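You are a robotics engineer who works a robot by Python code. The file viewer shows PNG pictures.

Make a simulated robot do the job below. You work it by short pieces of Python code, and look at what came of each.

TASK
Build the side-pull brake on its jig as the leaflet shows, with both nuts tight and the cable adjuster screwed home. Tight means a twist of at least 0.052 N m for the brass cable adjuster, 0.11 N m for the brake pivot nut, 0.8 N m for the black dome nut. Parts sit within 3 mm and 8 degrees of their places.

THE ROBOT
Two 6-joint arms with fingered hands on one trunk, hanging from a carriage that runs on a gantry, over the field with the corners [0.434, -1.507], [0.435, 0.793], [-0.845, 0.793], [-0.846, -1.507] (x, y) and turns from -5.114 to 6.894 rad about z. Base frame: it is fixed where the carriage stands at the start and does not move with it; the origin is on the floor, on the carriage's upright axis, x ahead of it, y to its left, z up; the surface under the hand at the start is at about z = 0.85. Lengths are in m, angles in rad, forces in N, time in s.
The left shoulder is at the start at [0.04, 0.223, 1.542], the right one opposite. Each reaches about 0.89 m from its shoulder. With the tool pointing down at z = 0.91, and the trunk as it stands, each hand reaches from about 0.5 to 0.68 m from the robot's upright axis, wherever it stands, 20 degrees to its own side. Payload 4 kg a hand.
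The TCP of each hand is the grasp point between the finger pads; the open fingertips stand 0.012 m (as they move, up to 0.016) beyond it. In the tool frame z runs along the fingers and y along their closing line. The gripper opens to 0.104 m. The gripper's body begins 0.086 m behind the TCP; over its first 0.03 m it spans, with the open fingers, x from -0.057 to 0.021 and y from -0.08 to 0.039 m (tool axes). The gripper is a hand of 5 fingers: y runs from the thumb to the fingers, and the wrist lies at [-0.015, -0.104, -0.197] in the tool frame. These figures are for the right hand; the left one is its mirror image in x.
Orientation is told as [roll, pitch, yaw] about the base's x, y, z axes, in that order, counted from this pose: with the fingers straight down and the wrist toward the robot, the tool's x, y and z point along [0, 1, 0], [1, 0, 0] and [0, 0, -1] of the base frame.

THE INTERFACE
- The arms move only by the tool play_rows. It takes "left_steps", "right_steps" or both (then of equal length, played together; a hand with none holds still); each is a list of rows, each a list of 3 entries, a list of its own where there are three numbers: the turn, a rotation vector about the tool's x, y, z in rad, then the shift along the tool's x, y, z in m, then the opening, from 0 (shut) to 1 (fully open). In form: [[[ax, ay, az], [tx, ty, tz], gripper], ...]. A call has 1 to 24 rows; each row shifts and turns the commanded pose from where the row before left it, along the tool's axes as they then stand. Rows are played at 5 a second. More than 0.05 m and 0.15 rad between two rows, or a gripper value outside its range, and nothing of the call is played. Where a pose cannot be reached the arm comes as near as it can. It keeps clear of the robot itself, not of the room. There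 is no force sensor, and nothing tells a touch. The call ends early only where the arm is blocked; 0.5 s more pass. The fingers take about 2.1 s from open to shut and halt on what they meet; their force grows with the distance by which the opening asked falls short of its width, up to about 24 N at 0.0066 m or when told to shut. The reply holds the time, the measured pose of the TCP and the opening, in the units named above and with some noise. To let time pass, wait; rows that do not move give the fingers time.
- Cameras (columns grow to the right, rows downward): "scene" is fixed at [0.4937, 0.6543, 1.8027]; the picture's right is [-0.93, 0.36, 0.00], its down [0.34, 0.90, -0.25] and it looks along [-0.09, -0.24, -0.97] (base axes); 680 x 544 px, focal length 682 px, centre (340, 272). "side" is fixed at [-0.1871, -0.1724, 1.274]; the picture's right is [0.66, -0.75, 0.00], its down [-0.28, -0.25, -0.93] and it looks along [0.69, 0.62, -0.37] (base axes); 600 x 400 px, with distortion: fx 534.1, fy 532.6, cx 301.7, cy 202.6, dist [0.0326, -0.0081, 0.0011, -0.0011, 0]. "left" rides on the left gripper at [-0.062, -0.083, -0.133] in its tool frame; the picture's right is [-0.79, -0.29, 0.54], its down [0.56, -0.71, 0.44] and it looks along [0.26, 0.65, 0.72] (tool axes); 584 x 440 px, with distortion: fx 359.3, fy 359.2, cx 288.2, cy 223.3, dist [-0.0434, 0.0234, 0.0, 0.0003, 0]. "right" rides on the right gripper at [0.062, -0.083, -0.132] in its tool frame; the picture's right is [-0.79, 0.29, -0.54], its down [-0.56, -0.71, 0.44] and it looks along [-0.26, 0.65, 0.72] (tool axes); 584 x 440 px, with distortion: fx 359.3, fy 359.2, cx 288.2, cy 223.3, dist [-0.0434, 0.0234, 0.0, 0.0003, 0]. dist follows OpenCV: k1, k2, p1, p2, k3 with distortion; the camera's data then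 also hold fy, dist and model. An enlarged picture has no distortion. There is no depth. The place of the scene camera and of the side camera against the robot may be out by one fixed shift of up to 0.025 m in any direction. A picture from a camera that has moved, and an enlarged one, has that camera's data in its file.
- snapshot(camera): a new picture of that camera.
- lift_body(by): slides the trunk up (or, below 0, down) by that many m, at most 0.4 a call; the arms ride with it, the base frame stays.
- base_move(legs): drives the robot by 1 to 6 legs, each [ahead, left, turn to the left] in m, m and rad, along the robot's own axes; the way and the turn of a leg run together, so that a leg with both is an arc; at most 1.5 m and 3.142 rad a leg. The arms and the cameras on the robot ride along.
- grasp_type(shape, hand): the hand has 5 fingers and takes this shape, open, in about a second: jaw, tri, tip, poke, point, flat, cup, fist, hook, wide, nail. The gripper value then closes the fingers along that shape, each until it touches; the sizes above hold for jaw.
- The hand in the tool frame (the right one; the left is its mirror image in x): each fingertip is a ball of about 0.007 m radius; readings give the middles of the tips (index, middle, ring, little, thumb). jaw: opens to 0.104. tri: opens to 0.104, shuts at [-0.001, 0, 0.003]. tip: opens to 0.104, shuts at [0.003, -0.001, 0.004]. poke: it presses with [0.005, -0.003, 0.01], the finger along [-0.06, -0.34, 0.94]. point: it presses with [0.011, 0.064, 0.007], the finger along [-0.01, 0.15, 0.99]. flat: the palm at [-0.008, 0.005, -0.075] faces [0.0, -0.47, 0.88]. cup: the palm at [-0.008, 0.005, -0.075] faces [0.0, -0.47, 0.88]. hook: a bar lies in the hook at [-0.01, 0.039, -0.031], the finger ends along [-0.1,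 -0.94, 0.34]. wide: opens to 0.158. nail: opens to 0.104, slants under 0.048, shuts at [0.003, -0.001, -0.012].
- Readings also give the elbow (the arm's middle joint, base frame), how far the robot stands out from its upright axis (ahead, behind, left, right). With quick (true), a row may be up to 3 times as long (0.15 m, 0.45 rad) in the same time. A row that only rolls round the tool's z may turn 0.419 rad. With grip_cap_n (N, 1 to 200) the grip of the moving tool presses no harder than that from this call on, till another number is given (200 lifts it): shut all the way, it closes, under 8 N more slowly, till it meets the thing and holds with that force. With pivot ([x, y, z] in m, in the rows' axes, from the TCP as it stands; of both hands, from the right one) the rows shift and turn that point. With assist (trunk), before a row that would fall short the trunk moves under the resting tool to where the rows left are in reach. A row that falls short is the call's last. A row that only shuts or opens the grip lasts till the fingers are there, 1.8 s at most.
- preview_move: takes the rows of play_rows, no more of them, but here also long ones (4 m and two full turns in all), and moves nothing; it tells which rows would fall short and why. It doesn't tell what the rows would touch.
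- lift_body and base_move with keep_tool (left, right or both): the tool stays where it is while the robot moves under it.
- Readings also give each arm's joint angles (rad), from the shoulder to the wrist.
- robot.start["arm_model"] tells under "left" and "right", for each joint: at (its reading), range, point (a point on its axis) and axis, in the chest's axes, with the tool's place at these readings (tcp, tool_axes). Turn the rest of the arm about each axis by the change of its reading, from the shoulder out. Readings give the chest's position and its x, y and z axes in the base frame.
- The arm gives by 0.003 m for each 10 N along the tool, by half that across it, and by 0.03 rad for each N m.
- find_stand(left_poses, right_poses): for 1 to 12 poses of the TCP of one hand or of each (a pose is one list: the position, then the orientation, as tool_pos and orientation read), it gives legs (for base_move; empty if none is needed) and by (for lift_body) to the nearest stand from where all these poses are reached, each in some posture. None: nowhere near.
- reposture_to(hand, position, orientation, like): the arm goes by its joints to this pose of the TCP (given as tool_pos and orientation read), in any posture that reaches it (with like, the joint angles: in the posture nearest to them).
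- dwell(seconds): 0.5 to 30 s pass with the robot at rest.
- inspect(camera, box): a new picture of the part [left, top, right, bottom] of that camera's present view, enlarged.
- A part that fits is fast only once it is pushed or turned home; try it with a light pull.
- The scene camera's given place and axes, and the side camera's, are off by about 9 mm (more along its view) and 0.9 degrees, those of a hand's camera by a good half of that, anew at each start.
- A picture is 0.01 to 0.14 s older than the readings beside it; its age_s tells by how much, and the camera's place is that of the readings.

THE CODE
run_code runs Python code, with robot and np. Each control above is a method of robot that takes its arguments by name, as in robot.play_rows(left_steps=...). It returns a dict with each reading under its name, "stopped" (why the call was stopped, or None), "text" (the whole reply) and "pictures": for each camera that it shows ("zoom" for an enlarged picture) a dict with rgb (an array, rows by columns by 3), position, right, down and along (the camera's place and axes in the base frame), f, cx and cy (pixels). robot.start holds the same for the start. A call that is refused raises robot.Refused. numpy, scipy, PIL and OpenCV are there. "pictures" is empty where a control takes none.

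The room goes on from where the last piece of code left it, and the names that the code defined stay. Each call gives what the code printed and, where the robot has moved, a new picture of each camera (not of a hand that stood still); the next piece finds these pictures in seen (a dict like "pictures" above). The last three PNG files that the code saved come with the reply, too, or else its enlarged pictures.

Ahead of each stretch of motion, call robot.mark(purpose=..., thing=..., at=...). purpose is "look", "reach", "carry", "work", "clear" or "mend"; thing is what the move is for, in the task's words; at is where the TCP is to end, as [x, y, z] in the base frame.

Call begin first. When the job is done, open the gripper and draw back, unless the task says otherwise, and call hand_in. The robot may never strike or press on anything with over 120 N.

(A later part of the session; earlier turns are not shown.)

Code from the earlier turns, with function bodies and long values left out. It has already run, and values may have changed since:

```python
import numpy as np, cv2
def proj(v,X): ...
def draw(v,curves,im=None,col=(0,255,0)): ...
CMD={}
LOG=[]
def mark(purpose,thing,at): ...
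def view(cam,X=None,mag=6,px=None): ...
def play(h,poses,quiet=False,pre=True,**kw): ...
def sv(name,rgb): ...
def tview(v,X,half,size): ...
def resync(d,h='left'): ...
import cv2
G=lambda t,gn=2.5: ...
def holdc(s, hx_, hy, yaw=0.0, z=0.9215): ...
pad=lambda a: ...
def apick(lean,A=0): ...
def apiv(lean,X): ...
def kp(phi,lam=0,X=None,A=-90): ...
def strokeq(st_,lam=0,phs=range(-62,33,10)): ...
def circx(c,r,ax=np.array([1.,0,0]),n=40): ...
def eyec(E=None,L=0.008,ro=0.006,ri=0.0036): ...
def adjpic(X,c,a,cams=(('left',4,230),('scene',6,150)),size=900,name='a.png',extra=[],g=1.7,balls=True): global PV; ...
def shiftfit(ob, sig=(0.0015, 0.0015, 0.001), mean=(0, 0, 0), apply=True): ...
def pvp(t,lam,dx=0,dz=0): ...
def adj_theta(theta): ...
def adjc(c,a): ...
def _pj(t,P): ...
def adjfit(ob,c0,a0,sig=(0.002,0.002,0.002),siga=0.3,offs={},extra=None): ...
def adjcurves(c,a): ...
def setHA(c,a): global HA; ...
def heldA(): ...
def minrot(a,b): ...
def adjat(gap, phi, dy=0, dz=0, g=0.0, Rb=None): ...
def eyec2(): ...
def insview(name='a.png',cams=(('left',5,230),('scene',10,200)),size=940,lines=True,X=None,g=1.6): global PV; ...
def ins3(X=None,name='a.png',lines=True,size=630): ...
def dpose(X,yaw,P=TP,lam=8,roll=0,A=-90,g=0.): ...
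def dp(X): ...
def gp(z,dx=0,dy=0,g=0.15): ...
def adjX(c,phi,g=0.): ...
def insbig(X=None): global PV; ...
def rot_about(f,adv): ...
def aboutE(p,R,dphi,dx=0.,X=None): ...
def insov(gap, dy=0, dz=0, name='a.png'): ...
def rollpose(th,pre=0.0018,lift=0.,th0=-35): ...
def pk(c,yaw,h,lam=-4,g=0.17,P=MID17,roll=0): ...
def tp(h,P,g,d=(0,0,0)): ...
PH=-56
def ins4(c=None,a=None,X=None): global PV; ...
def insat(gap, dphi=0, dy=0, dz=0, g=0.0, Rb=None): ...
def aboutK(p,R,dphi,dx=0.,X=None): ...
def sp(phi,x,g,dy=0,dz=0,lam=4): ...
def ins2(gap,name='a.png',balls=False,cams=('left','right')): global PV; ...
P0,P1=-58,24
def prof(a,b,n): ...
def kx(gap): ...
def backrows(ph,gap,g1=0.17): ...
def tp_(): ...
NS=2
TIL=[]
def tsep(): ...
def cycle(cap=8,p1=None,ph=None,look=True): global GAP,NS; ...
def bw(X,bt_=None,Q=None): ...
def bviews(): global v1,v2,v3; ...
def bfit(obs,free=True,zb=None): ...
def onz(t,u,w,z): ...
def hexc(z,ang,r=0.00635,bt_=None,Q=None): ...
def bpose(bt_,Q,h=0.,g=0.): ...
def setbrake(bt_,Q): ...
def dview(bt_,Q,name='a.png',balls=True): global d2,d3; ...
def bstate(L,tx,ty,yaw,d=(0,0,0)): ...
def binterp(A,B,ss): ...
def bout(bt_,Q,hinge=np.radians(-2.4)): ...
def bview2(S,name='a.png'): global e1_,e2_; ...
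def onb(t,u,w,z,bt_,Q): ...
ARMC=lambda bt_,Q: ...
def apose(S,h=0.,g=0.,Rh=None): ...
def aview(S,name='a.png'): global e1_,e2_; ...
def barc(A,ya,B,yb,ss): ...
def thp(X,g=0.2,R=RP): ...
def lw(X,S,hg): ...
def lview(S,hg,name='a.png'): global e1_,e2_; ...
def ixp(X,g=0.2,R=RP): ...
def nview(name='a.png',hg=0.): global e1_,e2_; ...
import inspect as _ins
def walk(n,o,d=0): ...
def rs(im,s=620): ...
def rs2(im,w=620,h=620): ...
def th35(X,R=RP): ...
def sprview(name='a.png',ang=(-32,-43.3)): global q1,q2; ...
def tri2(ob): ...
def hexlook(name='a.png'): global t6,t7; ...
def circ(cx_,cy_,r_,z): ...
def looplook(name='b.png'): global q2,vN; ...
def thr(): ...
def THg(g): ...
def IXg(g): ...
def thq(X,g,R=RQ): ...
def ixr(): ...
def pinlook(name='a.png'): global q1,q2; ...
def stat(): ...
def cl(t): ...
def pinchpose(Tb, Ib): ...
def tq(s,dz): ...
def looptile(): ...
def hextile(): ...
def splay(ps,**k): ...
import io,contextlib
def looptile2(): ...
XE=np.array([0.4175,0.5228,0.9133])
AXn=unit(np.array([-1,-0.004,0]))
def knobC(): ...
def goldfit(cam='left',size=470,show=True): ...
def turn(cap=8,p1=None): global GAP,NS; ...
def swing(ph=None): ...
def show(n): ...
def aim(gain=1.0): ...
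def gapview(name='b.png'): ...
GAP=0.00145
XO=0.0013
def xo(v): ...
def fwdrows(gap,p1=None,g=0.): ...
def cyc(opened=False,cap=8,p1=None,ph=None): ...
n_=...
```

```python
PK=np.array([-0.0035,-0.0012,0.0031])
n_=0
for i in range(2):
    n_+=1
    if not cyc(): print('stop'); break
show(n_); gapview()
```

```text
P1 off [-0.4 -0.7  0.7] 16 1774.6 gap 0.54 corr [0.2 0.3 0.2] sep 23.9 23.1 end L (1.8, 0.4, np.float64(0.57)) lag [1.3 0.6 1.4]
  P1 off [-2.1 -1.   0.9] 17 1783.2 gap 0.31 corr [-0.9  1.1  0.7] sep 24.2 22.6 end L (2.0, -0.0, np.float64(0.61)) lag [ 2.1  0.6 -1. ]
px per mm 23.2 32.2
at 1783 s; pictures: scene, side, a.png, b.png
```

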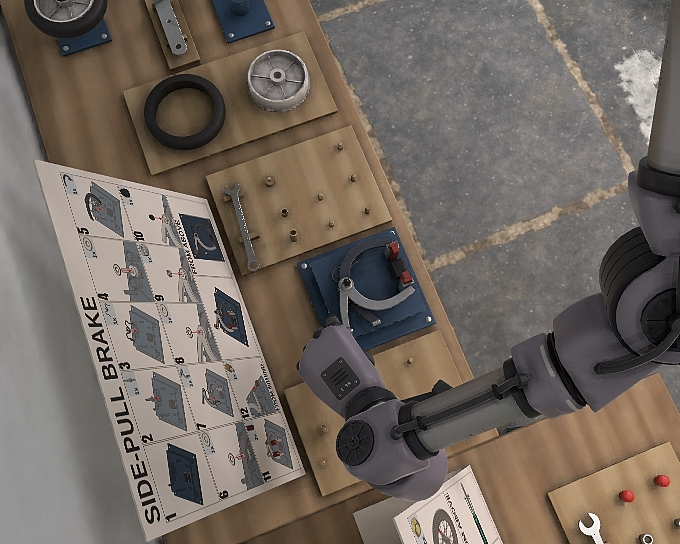

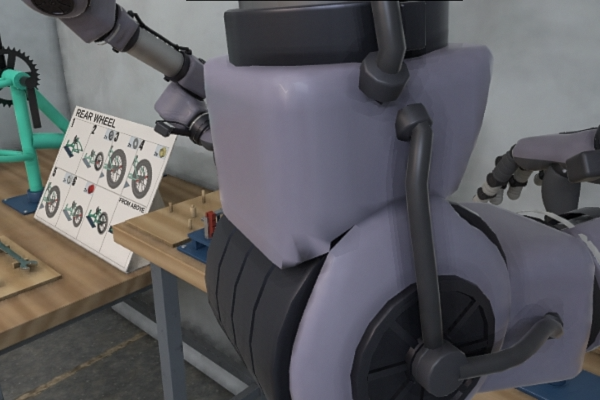

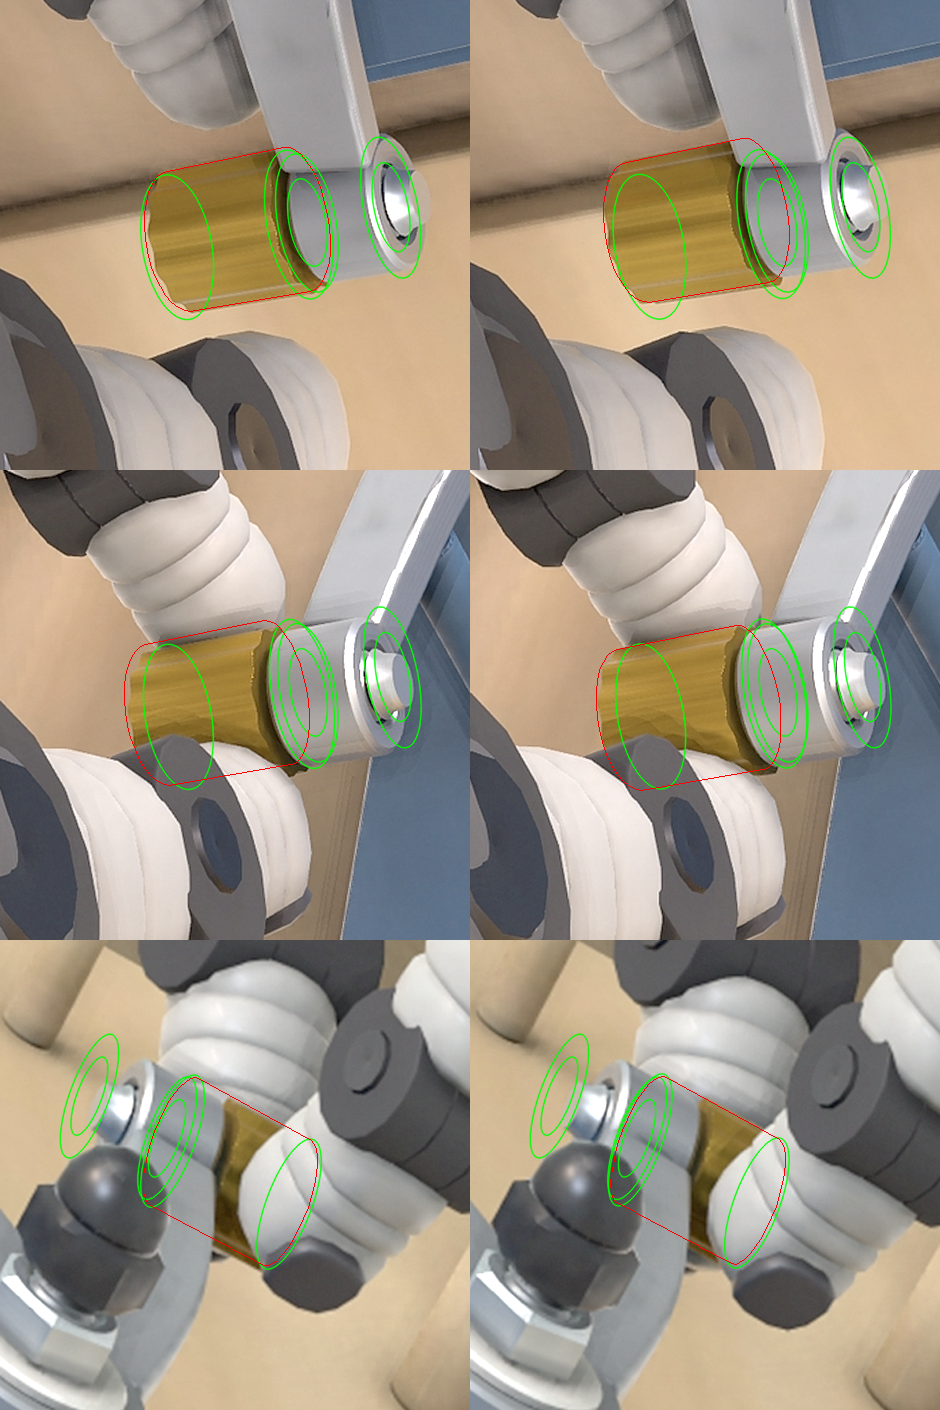

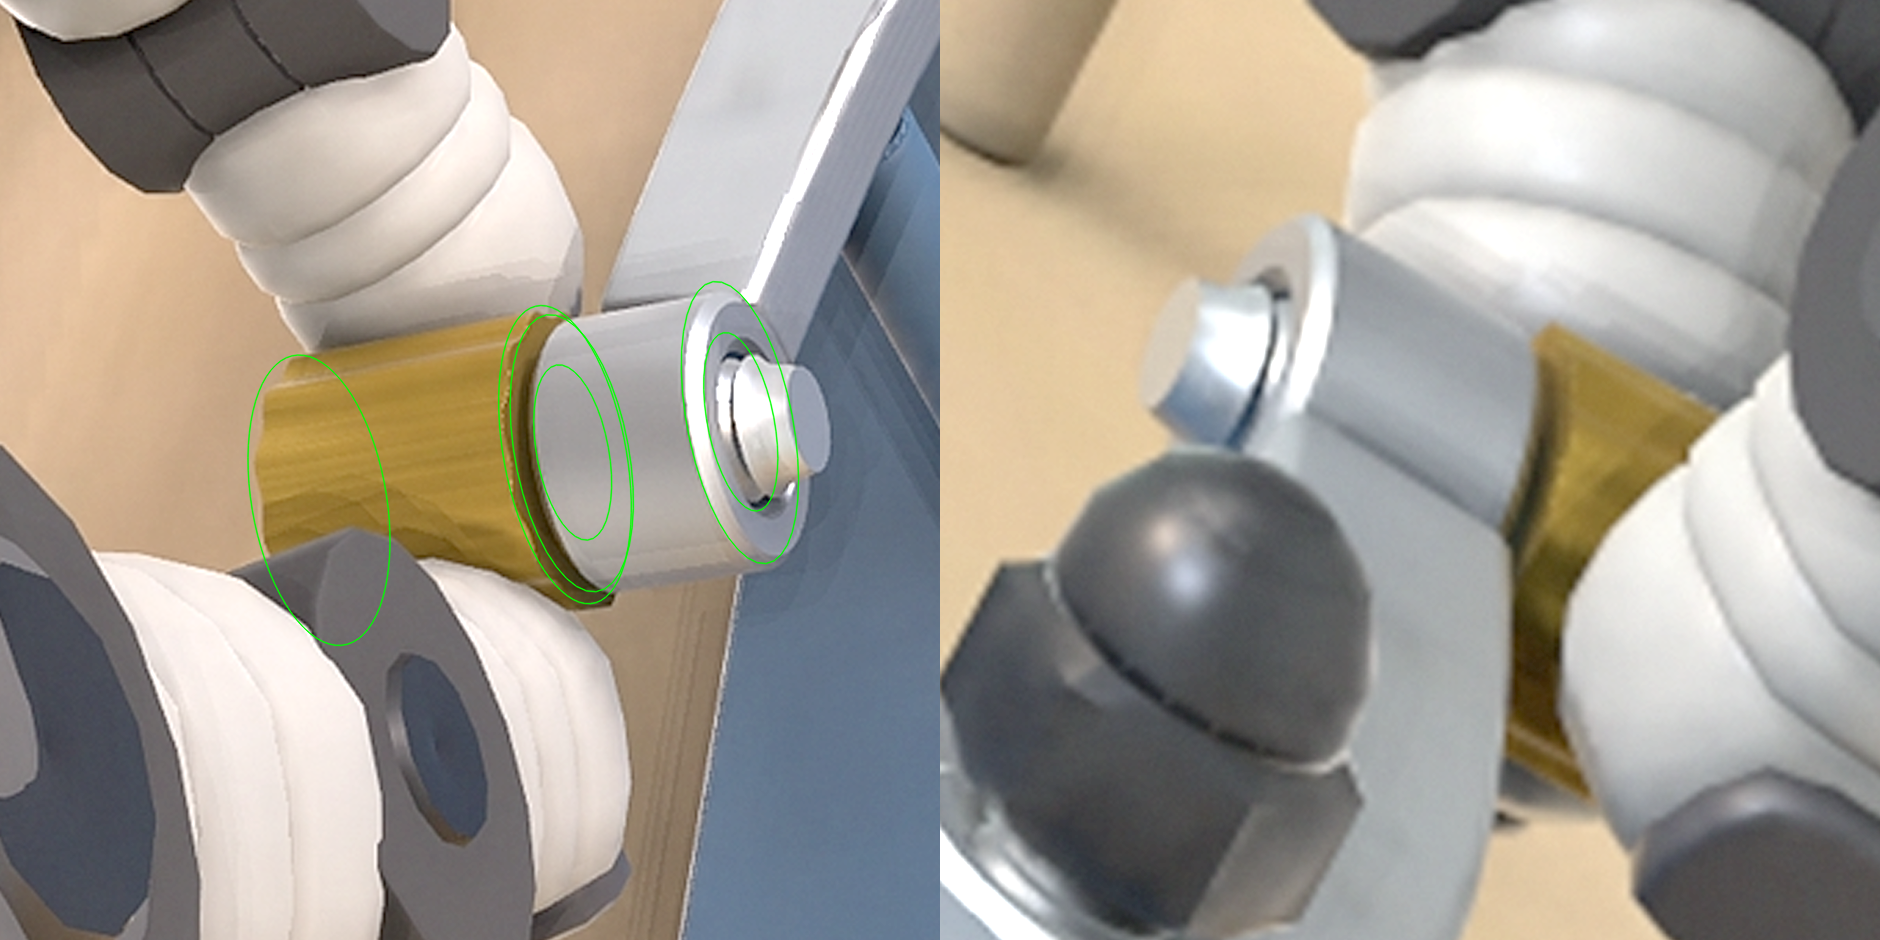

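```python
GAP=0.00045
def kx(gap): return XE[0]+gap+0.0073
def tileL():
    e=goldfit('left'); t=e['t']; u,w=e['uv']; im=np.asarray(draw(G(tview(view('left',XE+[0.004,0,0],5),XE+[0.004,0,0],160,470),1.7),[])); return e,im
def tileR():
    X=np.array([0.408,0.50,0.915]); return draw(G(tview(view('right',X,9),X,200,470),1.6),[])
def slowcyc(cap=10,stops=(-31,-4,24),ph=None):
    global GAP,NS,PH,ROW
    ph=P1 if ph is None else ph
    p,R=CMD['left']; play('left',[(p,R,0.20 if tsep()>0.0205 else 0.25)],quiet=True)
    q,d=aim(0.0)
    if d is None: print('no aim'); return False
    resync((d+[0.001*(ph-P0)/(P1-P0),0,0])*np.array([0.5,0.6,0.6])); print('P1 off',(d*1e3).round(1),end=' ')
    f=prof(ph,P0,int(np.ceil((ph-P0)/8.4+0.9)))
    play('left',[sp(v,kx(GAP)+xo(v),0.2) for v in f],quiet=True); PH=P0
    q,d=aim()
    if d is None: print('no aim'); return False
    print('P0 corr',(d*1e3).round(1)); ROW=[np.vstack([tileL()[1],tileR()])]
    play('left',[sp(P0,kx(GAP),0.19),sp(P0,kx(GAP),0.)],quiet=True,grip_cap_n=cap); s0=tsep()
    e,im=tileL(); ROW.append(np.vstack([im,tileR()])); print(' shut sep',round(s0*1e3,1),round(e['al'],1),round(e['pe'],1))
    ok=0.0195<s0<0.027
    for b in stops:
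        if not ok: break
        play('left',[sp(v,kx(GAP)+xo(v),0.) for v in prof(PH,b,int(np.ceil((b-PH)/8.4+0.9)))],quiet=True); GAP=max(0,GAP-(b-PH)/360*0.001); PH=b
        e,im=tileL(); ROW.append(np.vstack([im,tileR()]))
        print(' at',b,'sep',round(tsep()*1e3,1),'al',round(e['al'],1),'pe',round(e['pe'],1),'lag',((np.array(LOG[-1]['left_tool_pos'])-CMD['left'][0])*1e3).round(1),end=' '); tp_()
        ok=0.0195<tsep()<0.027 and abs(e['pe'])<2.2 and abs(e['al'])<3
    NS+=1; sv('a.png',np.hstack([rs2(x_,376,752) for x_ in ROW])); return ok
print(slowcyc()); gapview()
```

```text
P1 off [-2.2 -0.9  0.7] P0 corr [-0.6 -0.  -0.1]
 shut sep 22.2 1.2 0.8
 at -31 sep 23.6 al 1.5 pe 0.5 lag [ 1.7  0.  -0.8] [[-6.2, 10.8, 4.3], [0.5, -11.6, 1.3]]
 at -4 sep 23.2 al 0.9 pe 0.4 lag [2.9 0.6 0.2] [[-6.2, 10.8, 4.3], [0.4, -11.4, 3.4]]
 at 24 sep 23.8 al 0.9 pe 0.1 lag [ 2.3  0.2 -0.3] [[-6.2, 10.8, 4.3], [0.4, -12.0, 3.0]]
True
px per mm 23.2 32.2
at 1793 s; pictures: scene, side, a.png, b.png
```

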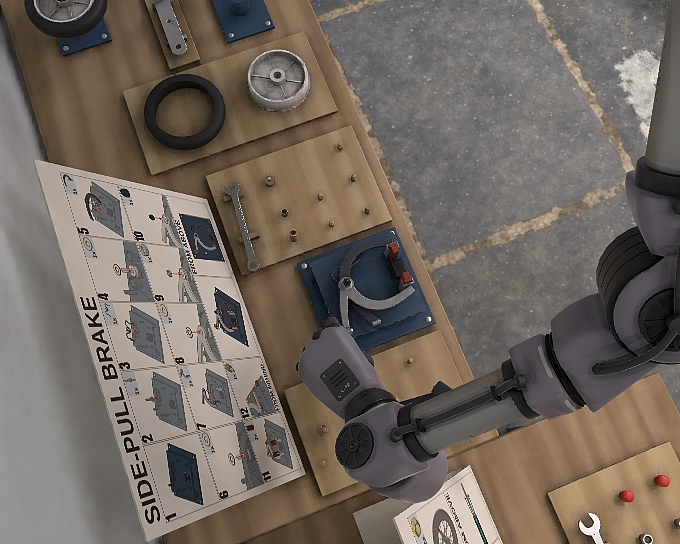

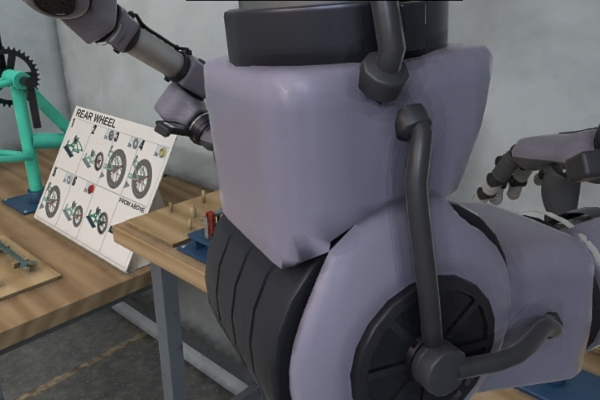

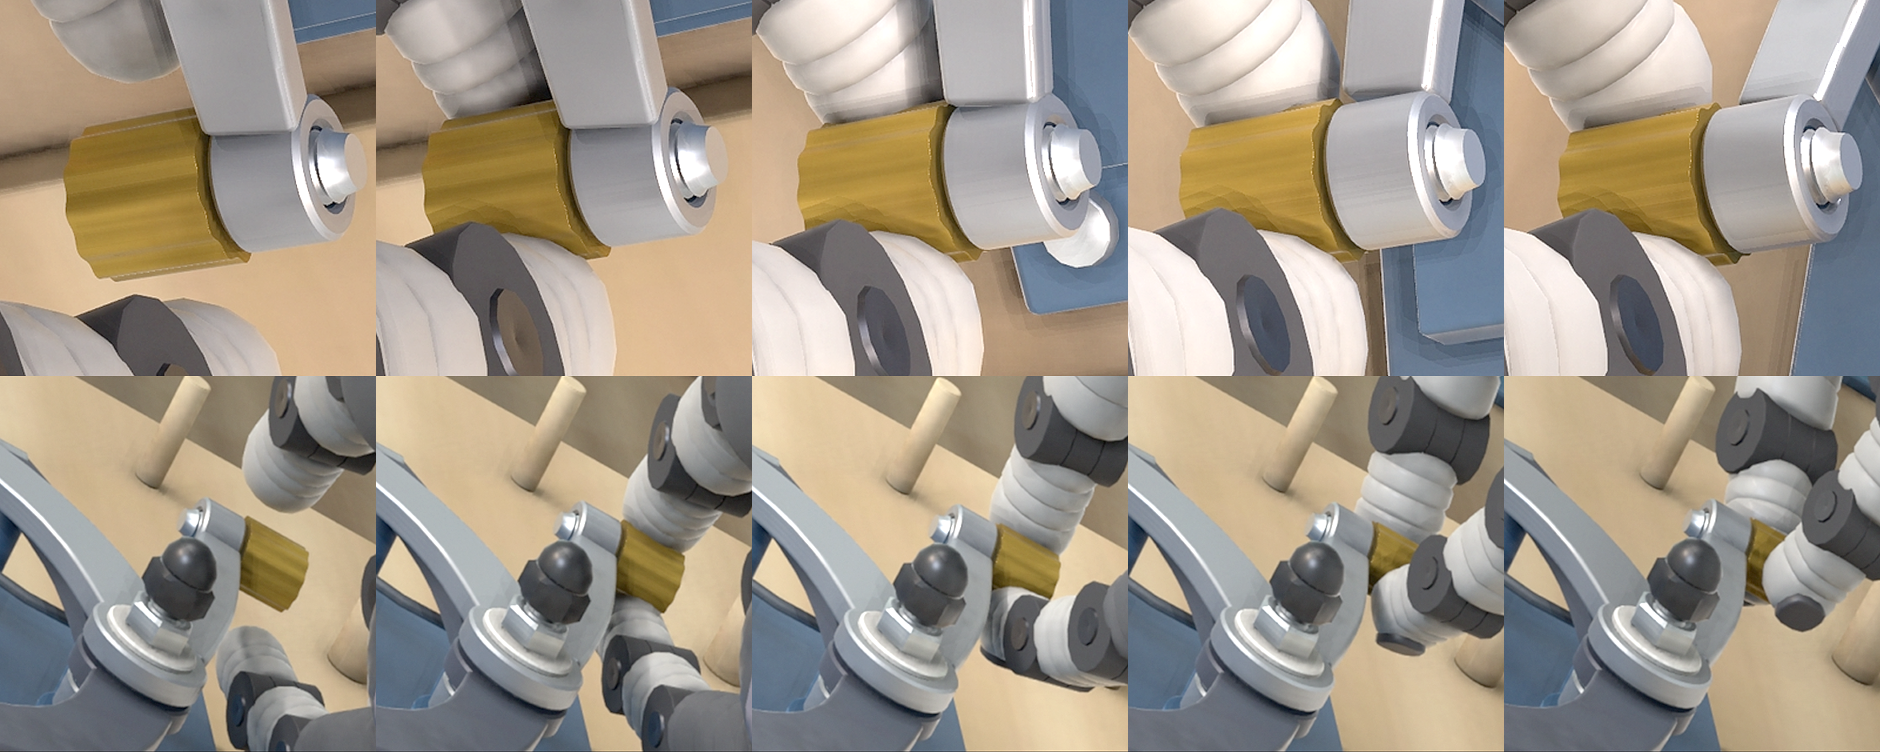

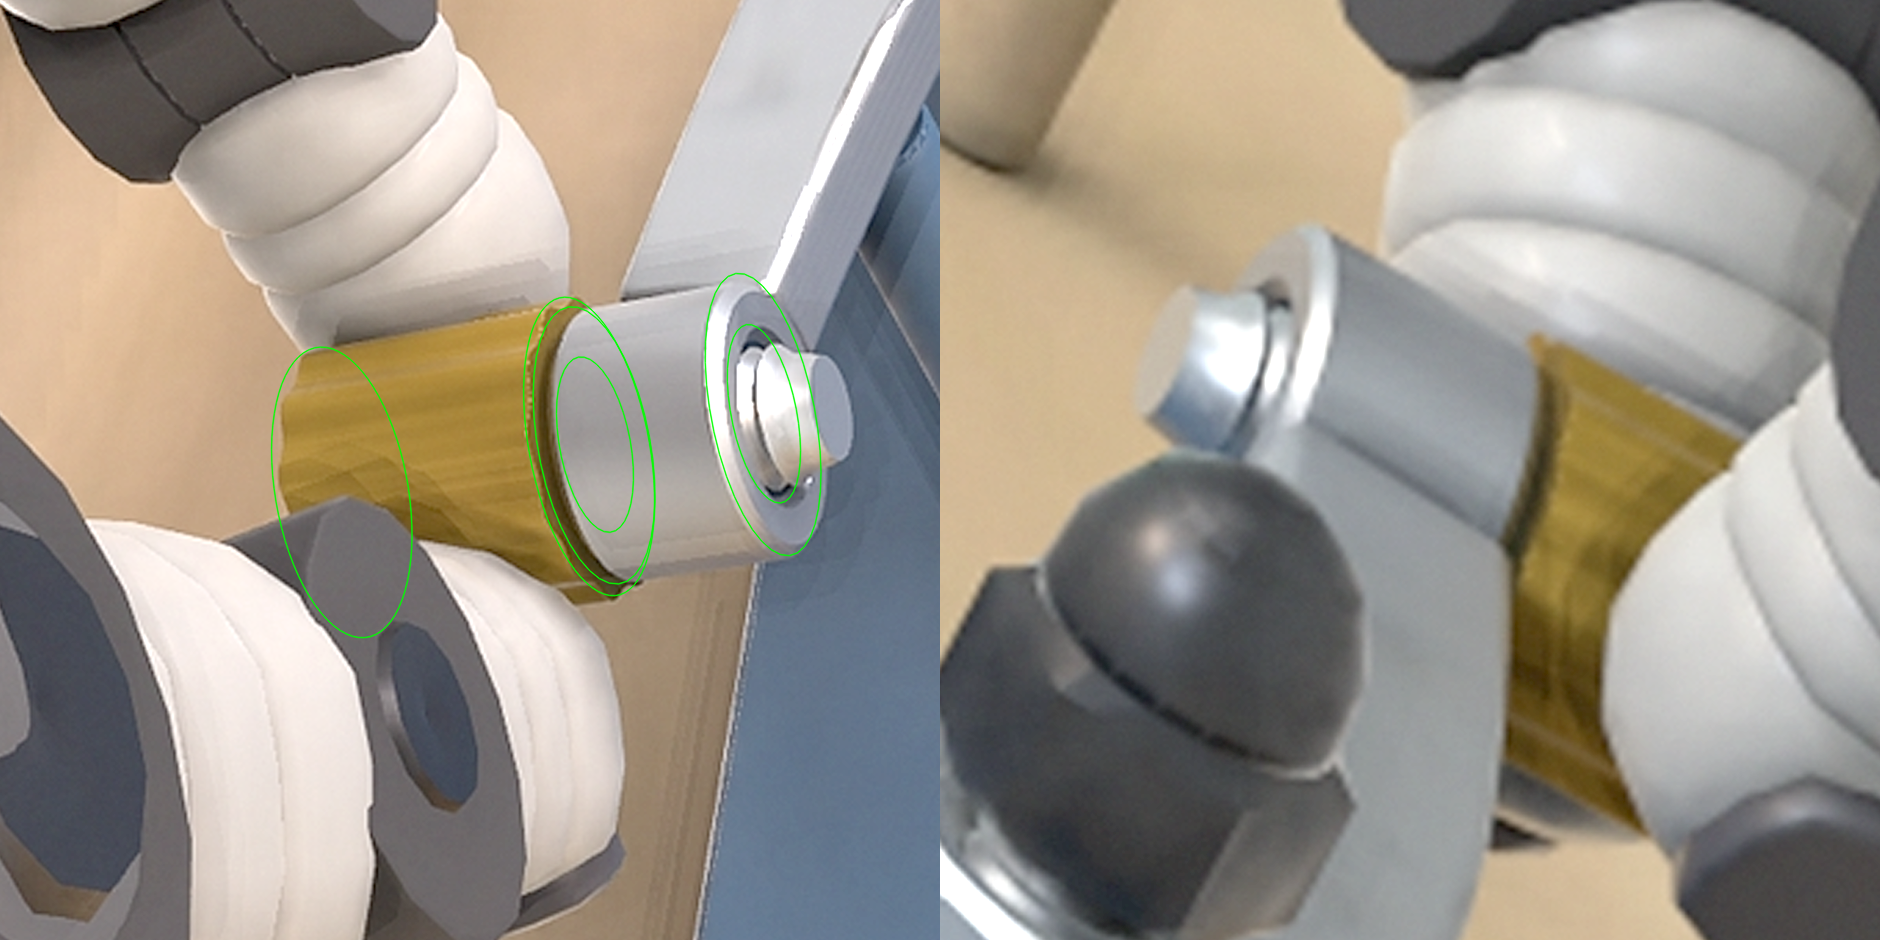

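```python
print(slowcyc(cap=12)); gapview()
```

```text
P1 off [-0.4 -0.5  0.5] P0 corr [-1.2  0.7  0.4]
 shut sep 21.1 0.2 -0.2
 at -31 sep 20.0 al 1.1 pe 0.6 lag [ 1.6  0.2 -0.1] [[-6.0, 8.2, 3.3], [0.8, -10.6, 3.6]]
 at -4 sep 21.4 al 1.1 pe 0.1 lag [ 1.5 -0.5 -0.3] [[-6.0, 8.2, 3.3], [0.8, -12.1, 2.9]]
 at 24 sep 21.4 al 0.4 pe -0.1 lag [ 2.2 -0.1 -0.3] [[-6.0, 8.2, 3.3], [-0.3, -12.4, 3.3]]
True
px per mm 23.2 32.2
at 1804 s; pictures: scene, side, a.png, b.png
```

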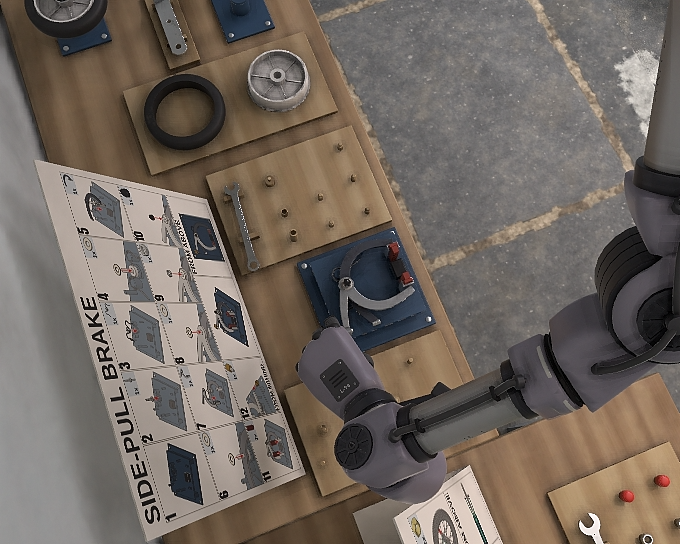

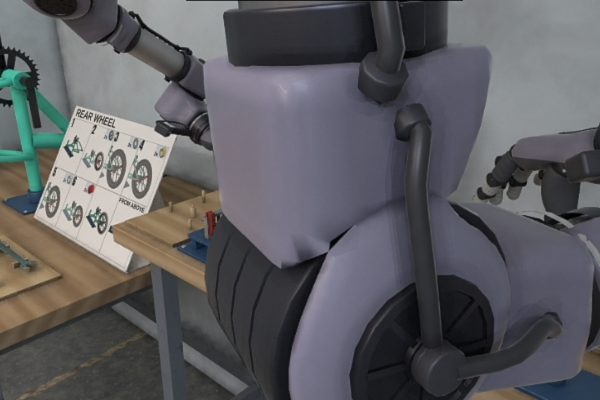

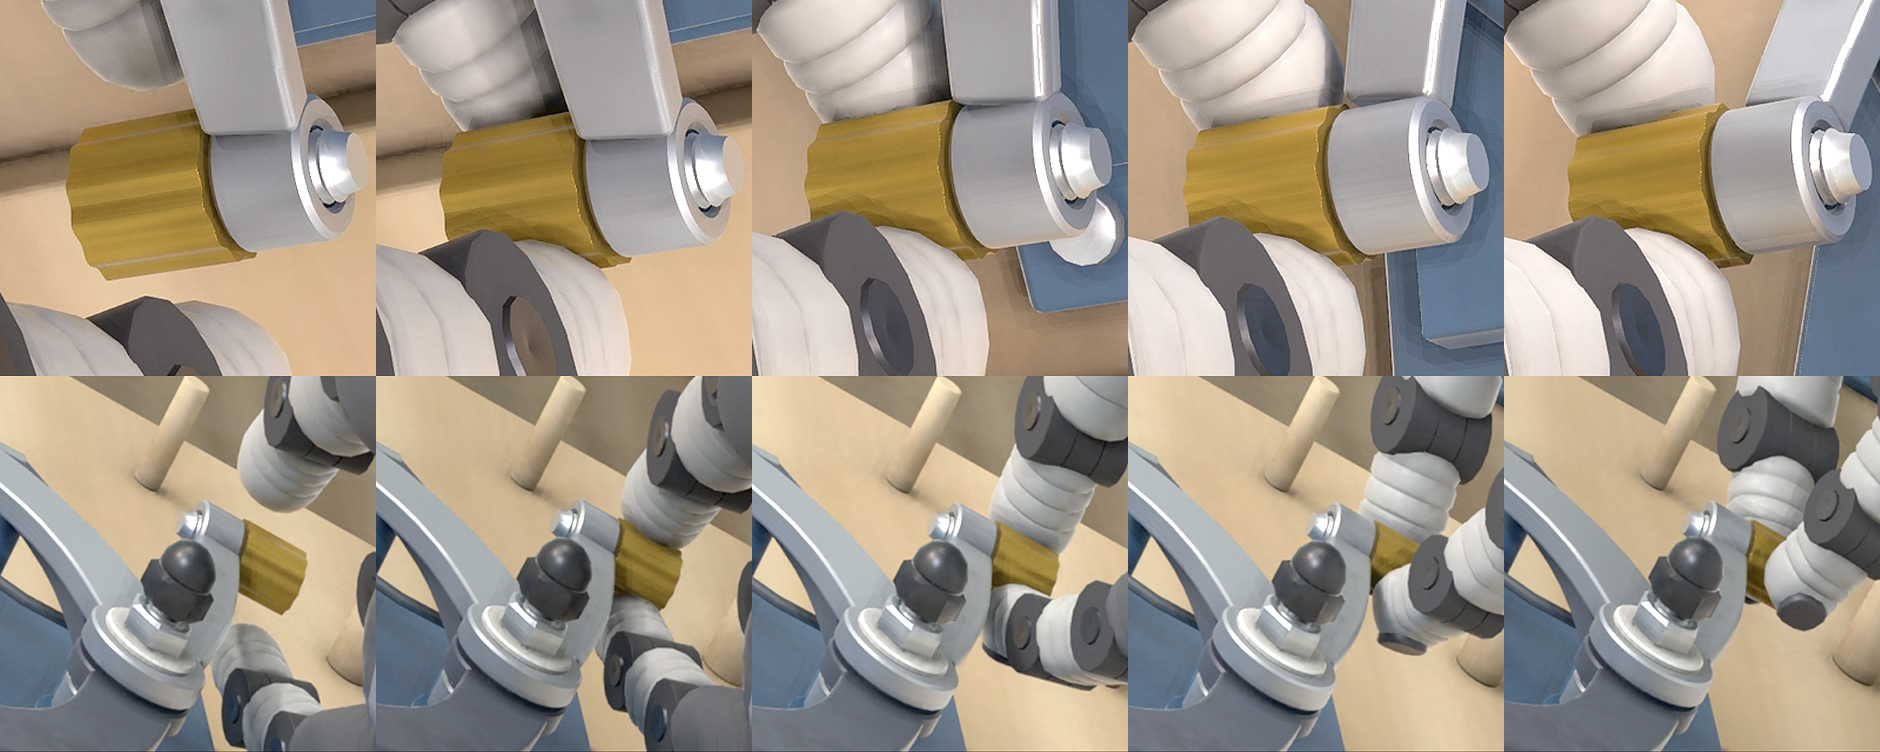

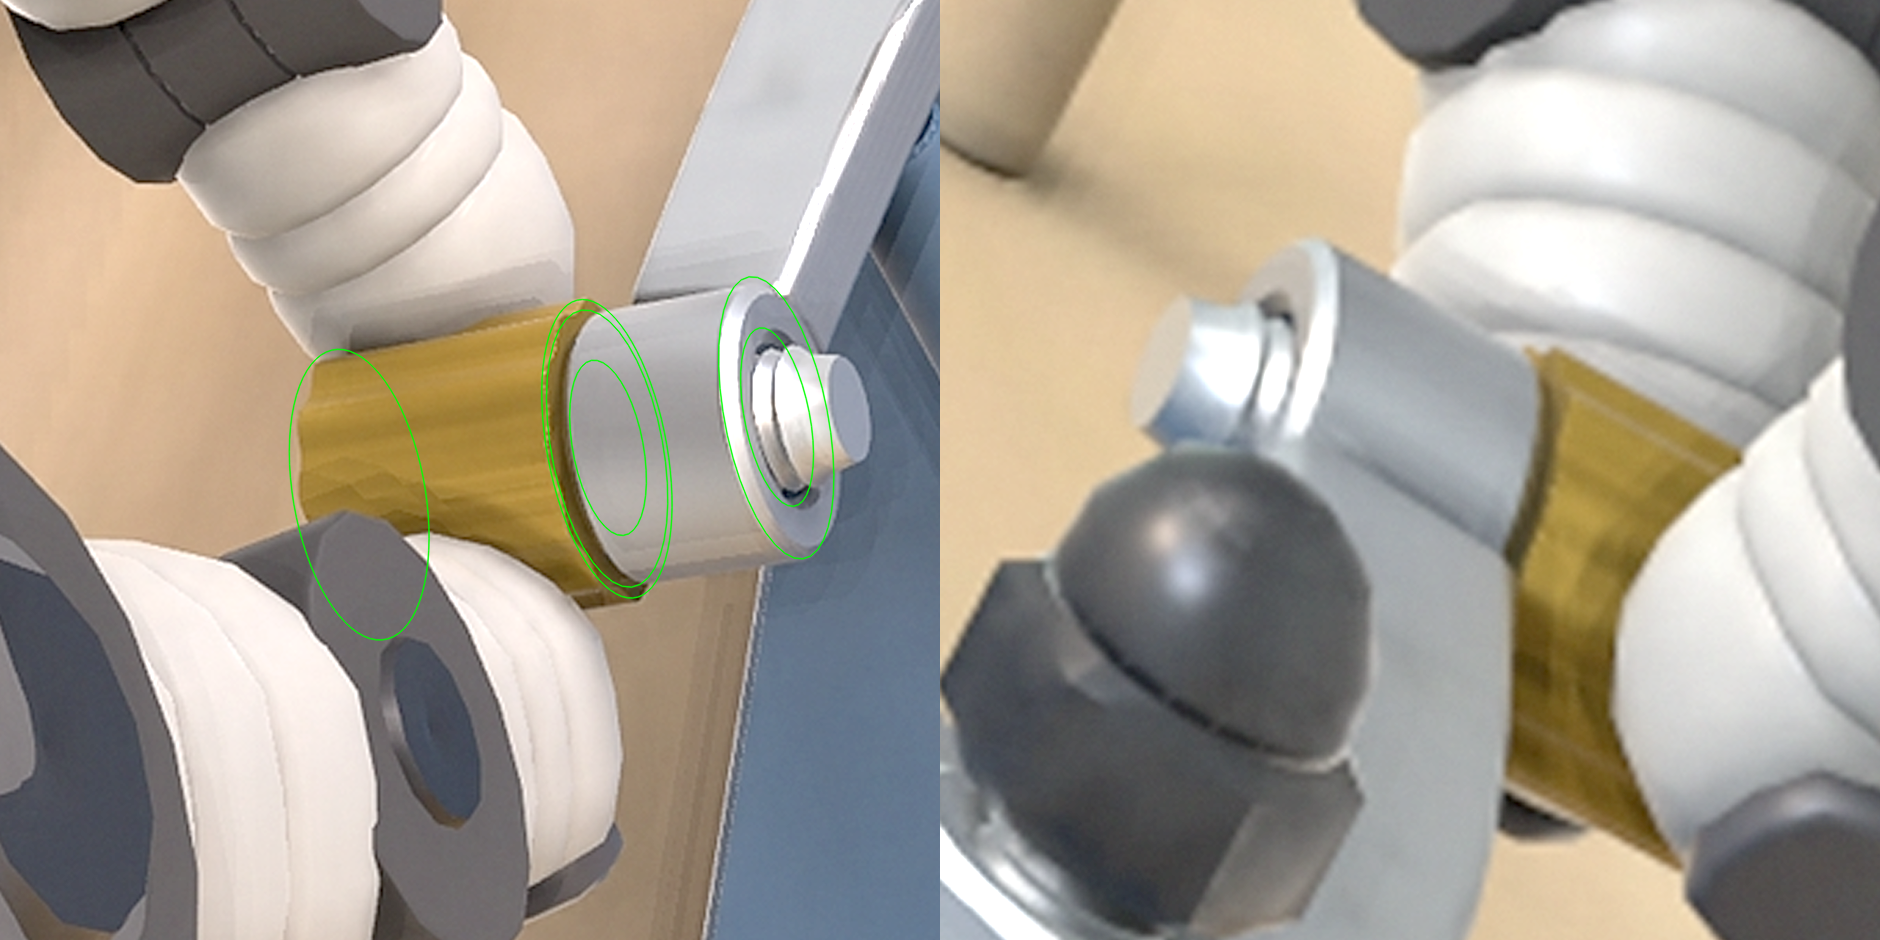

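```python
GAP=0.
print(slowcyc(cap=14,stops=(-44,-30,-16)))
sv('a.png',np.vstack([np.hstack([cv2.resize(x_[90:380,40:430],(468,348),interpolation=cv2.INTER_CUBIC) for x_ in ROW[1:]]),np.hstack([cv2.resize(x_[470:],(468,468)) for x_ in ROW[1:]])])); gapview()
```

```text
P1 off [-0.7 -0.6  0.5] P0 corr [-0.4  0.7  0.5]
 shut sep 22.8 0.6 -0.5
 at -44 sep 22.8 al 0.1 pe -0.6 lag [ 1.4 -0.8 -2. ] [[-5.9, 9.0, 4.4], [0.9, -12.7, 3.2]]
 at -30 sep 20.0 al 0.2 pe -1.4 lag [ 2.  -0.8  0.2] [[-5.4, 7.5, 4.5], [0.9, -11.4, 2.7]]
 at -16 sep 20.3 al 0.8 pe -1.3 lag [ 2.7 -0.1 -1.1] [[-5.4, 7.5, 4.5], [0.2, -11.8, 1.6]]
True
px per mm 23.2 32.2
at 1813 s; pictures: scene, left, side, a.png, b.png
```

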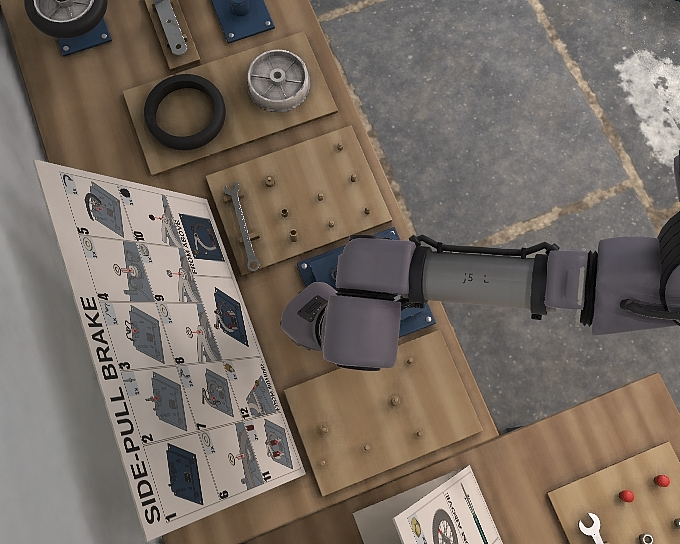

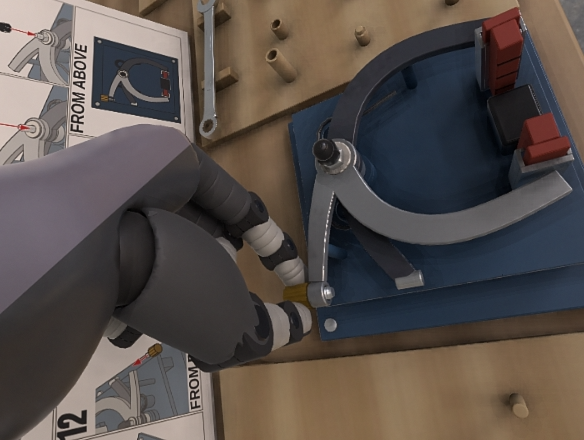

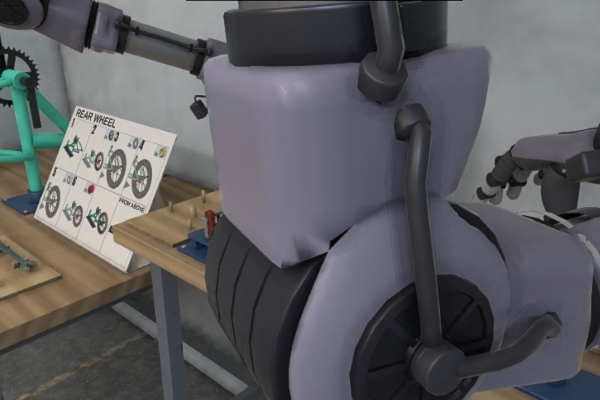

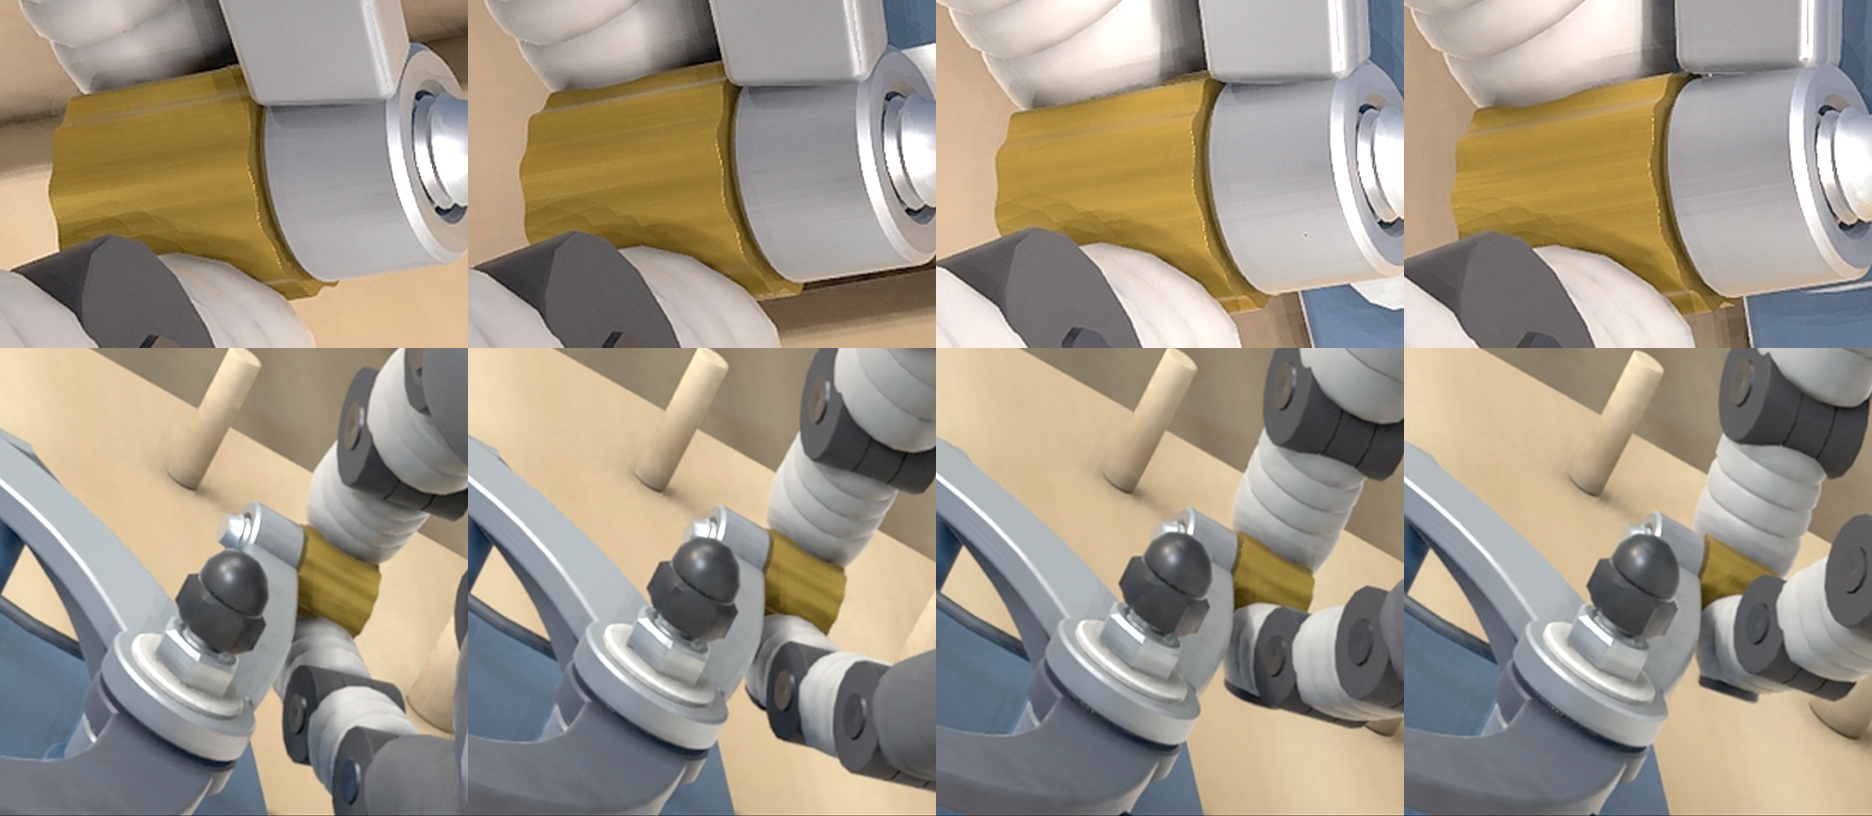

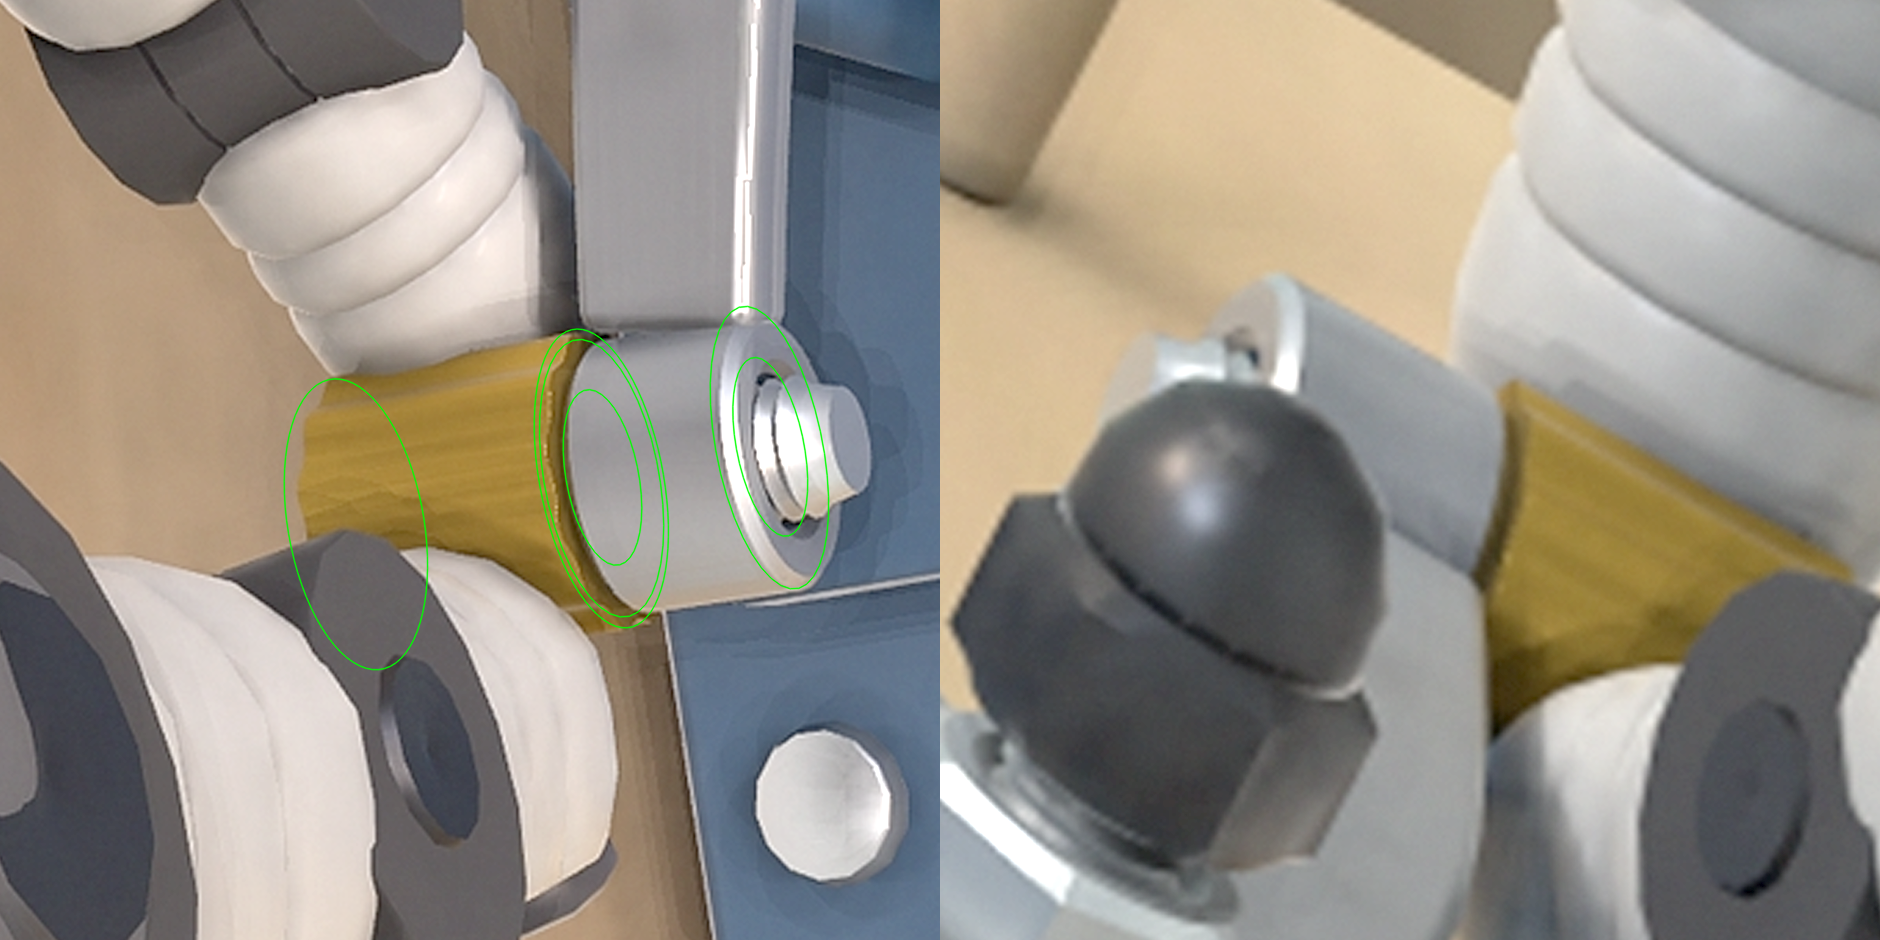

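```python
mark('work','brass cable adjuster (tighten)',sp(-2,kx(0)+xo(-2),0)[0])
ps=[sp(-15.5,kx(0)+xo(-16),0.)]+[sp(v,kx(0)+xo(v),0.) for v in (-12,-7,-2)]
play('left',ps,quiet=True,grip_cap_n=22); PH=-2
e,im=tileL(); print('sep',round(tsep()*1e3,1),'al',round(e['al'],1),'pe',round(e['pe'],1),'lag',((np.array(LOG[-1]['left_tool_pos'])-CMD['left'][0])*1e3).round(1),LOG[-1]['left_orientation']); tp_()
r1=np.vstack([im,tileR()])
p,R=CMD['left']; mark('clear','brass cable adjuster',p)
play('left',[(p,R,0.14),(p,R,0.26)],quiet=True,grip_cap_n=200); stat()
r2=np.vstack([tileL()[1],tileR()]); sv('a.png',np.hstack([ROW[-1],r1,r2,ROW[0]]))
```

```text
sep 18.4 al 0.5 pe -1.2 lag [2.5 0.4 0.3] [-0.051, 0.063, -1.22]
[[-5.4, 7.5, 4.5], [0.5, -9.6, 1.2]]
lag [ 2.2 -1.7 -0.9] [-0.05, 0.062, -1.222] w 0.0287 thumb [0.4243 0.542  0.9128] index [0.4318 0.5002 0.9103]
[[-7.0, 19.9, 3.8], [0.3, -22.0, 3.4]]
at 1816 s; pictures: scene, left, side, a.png
```

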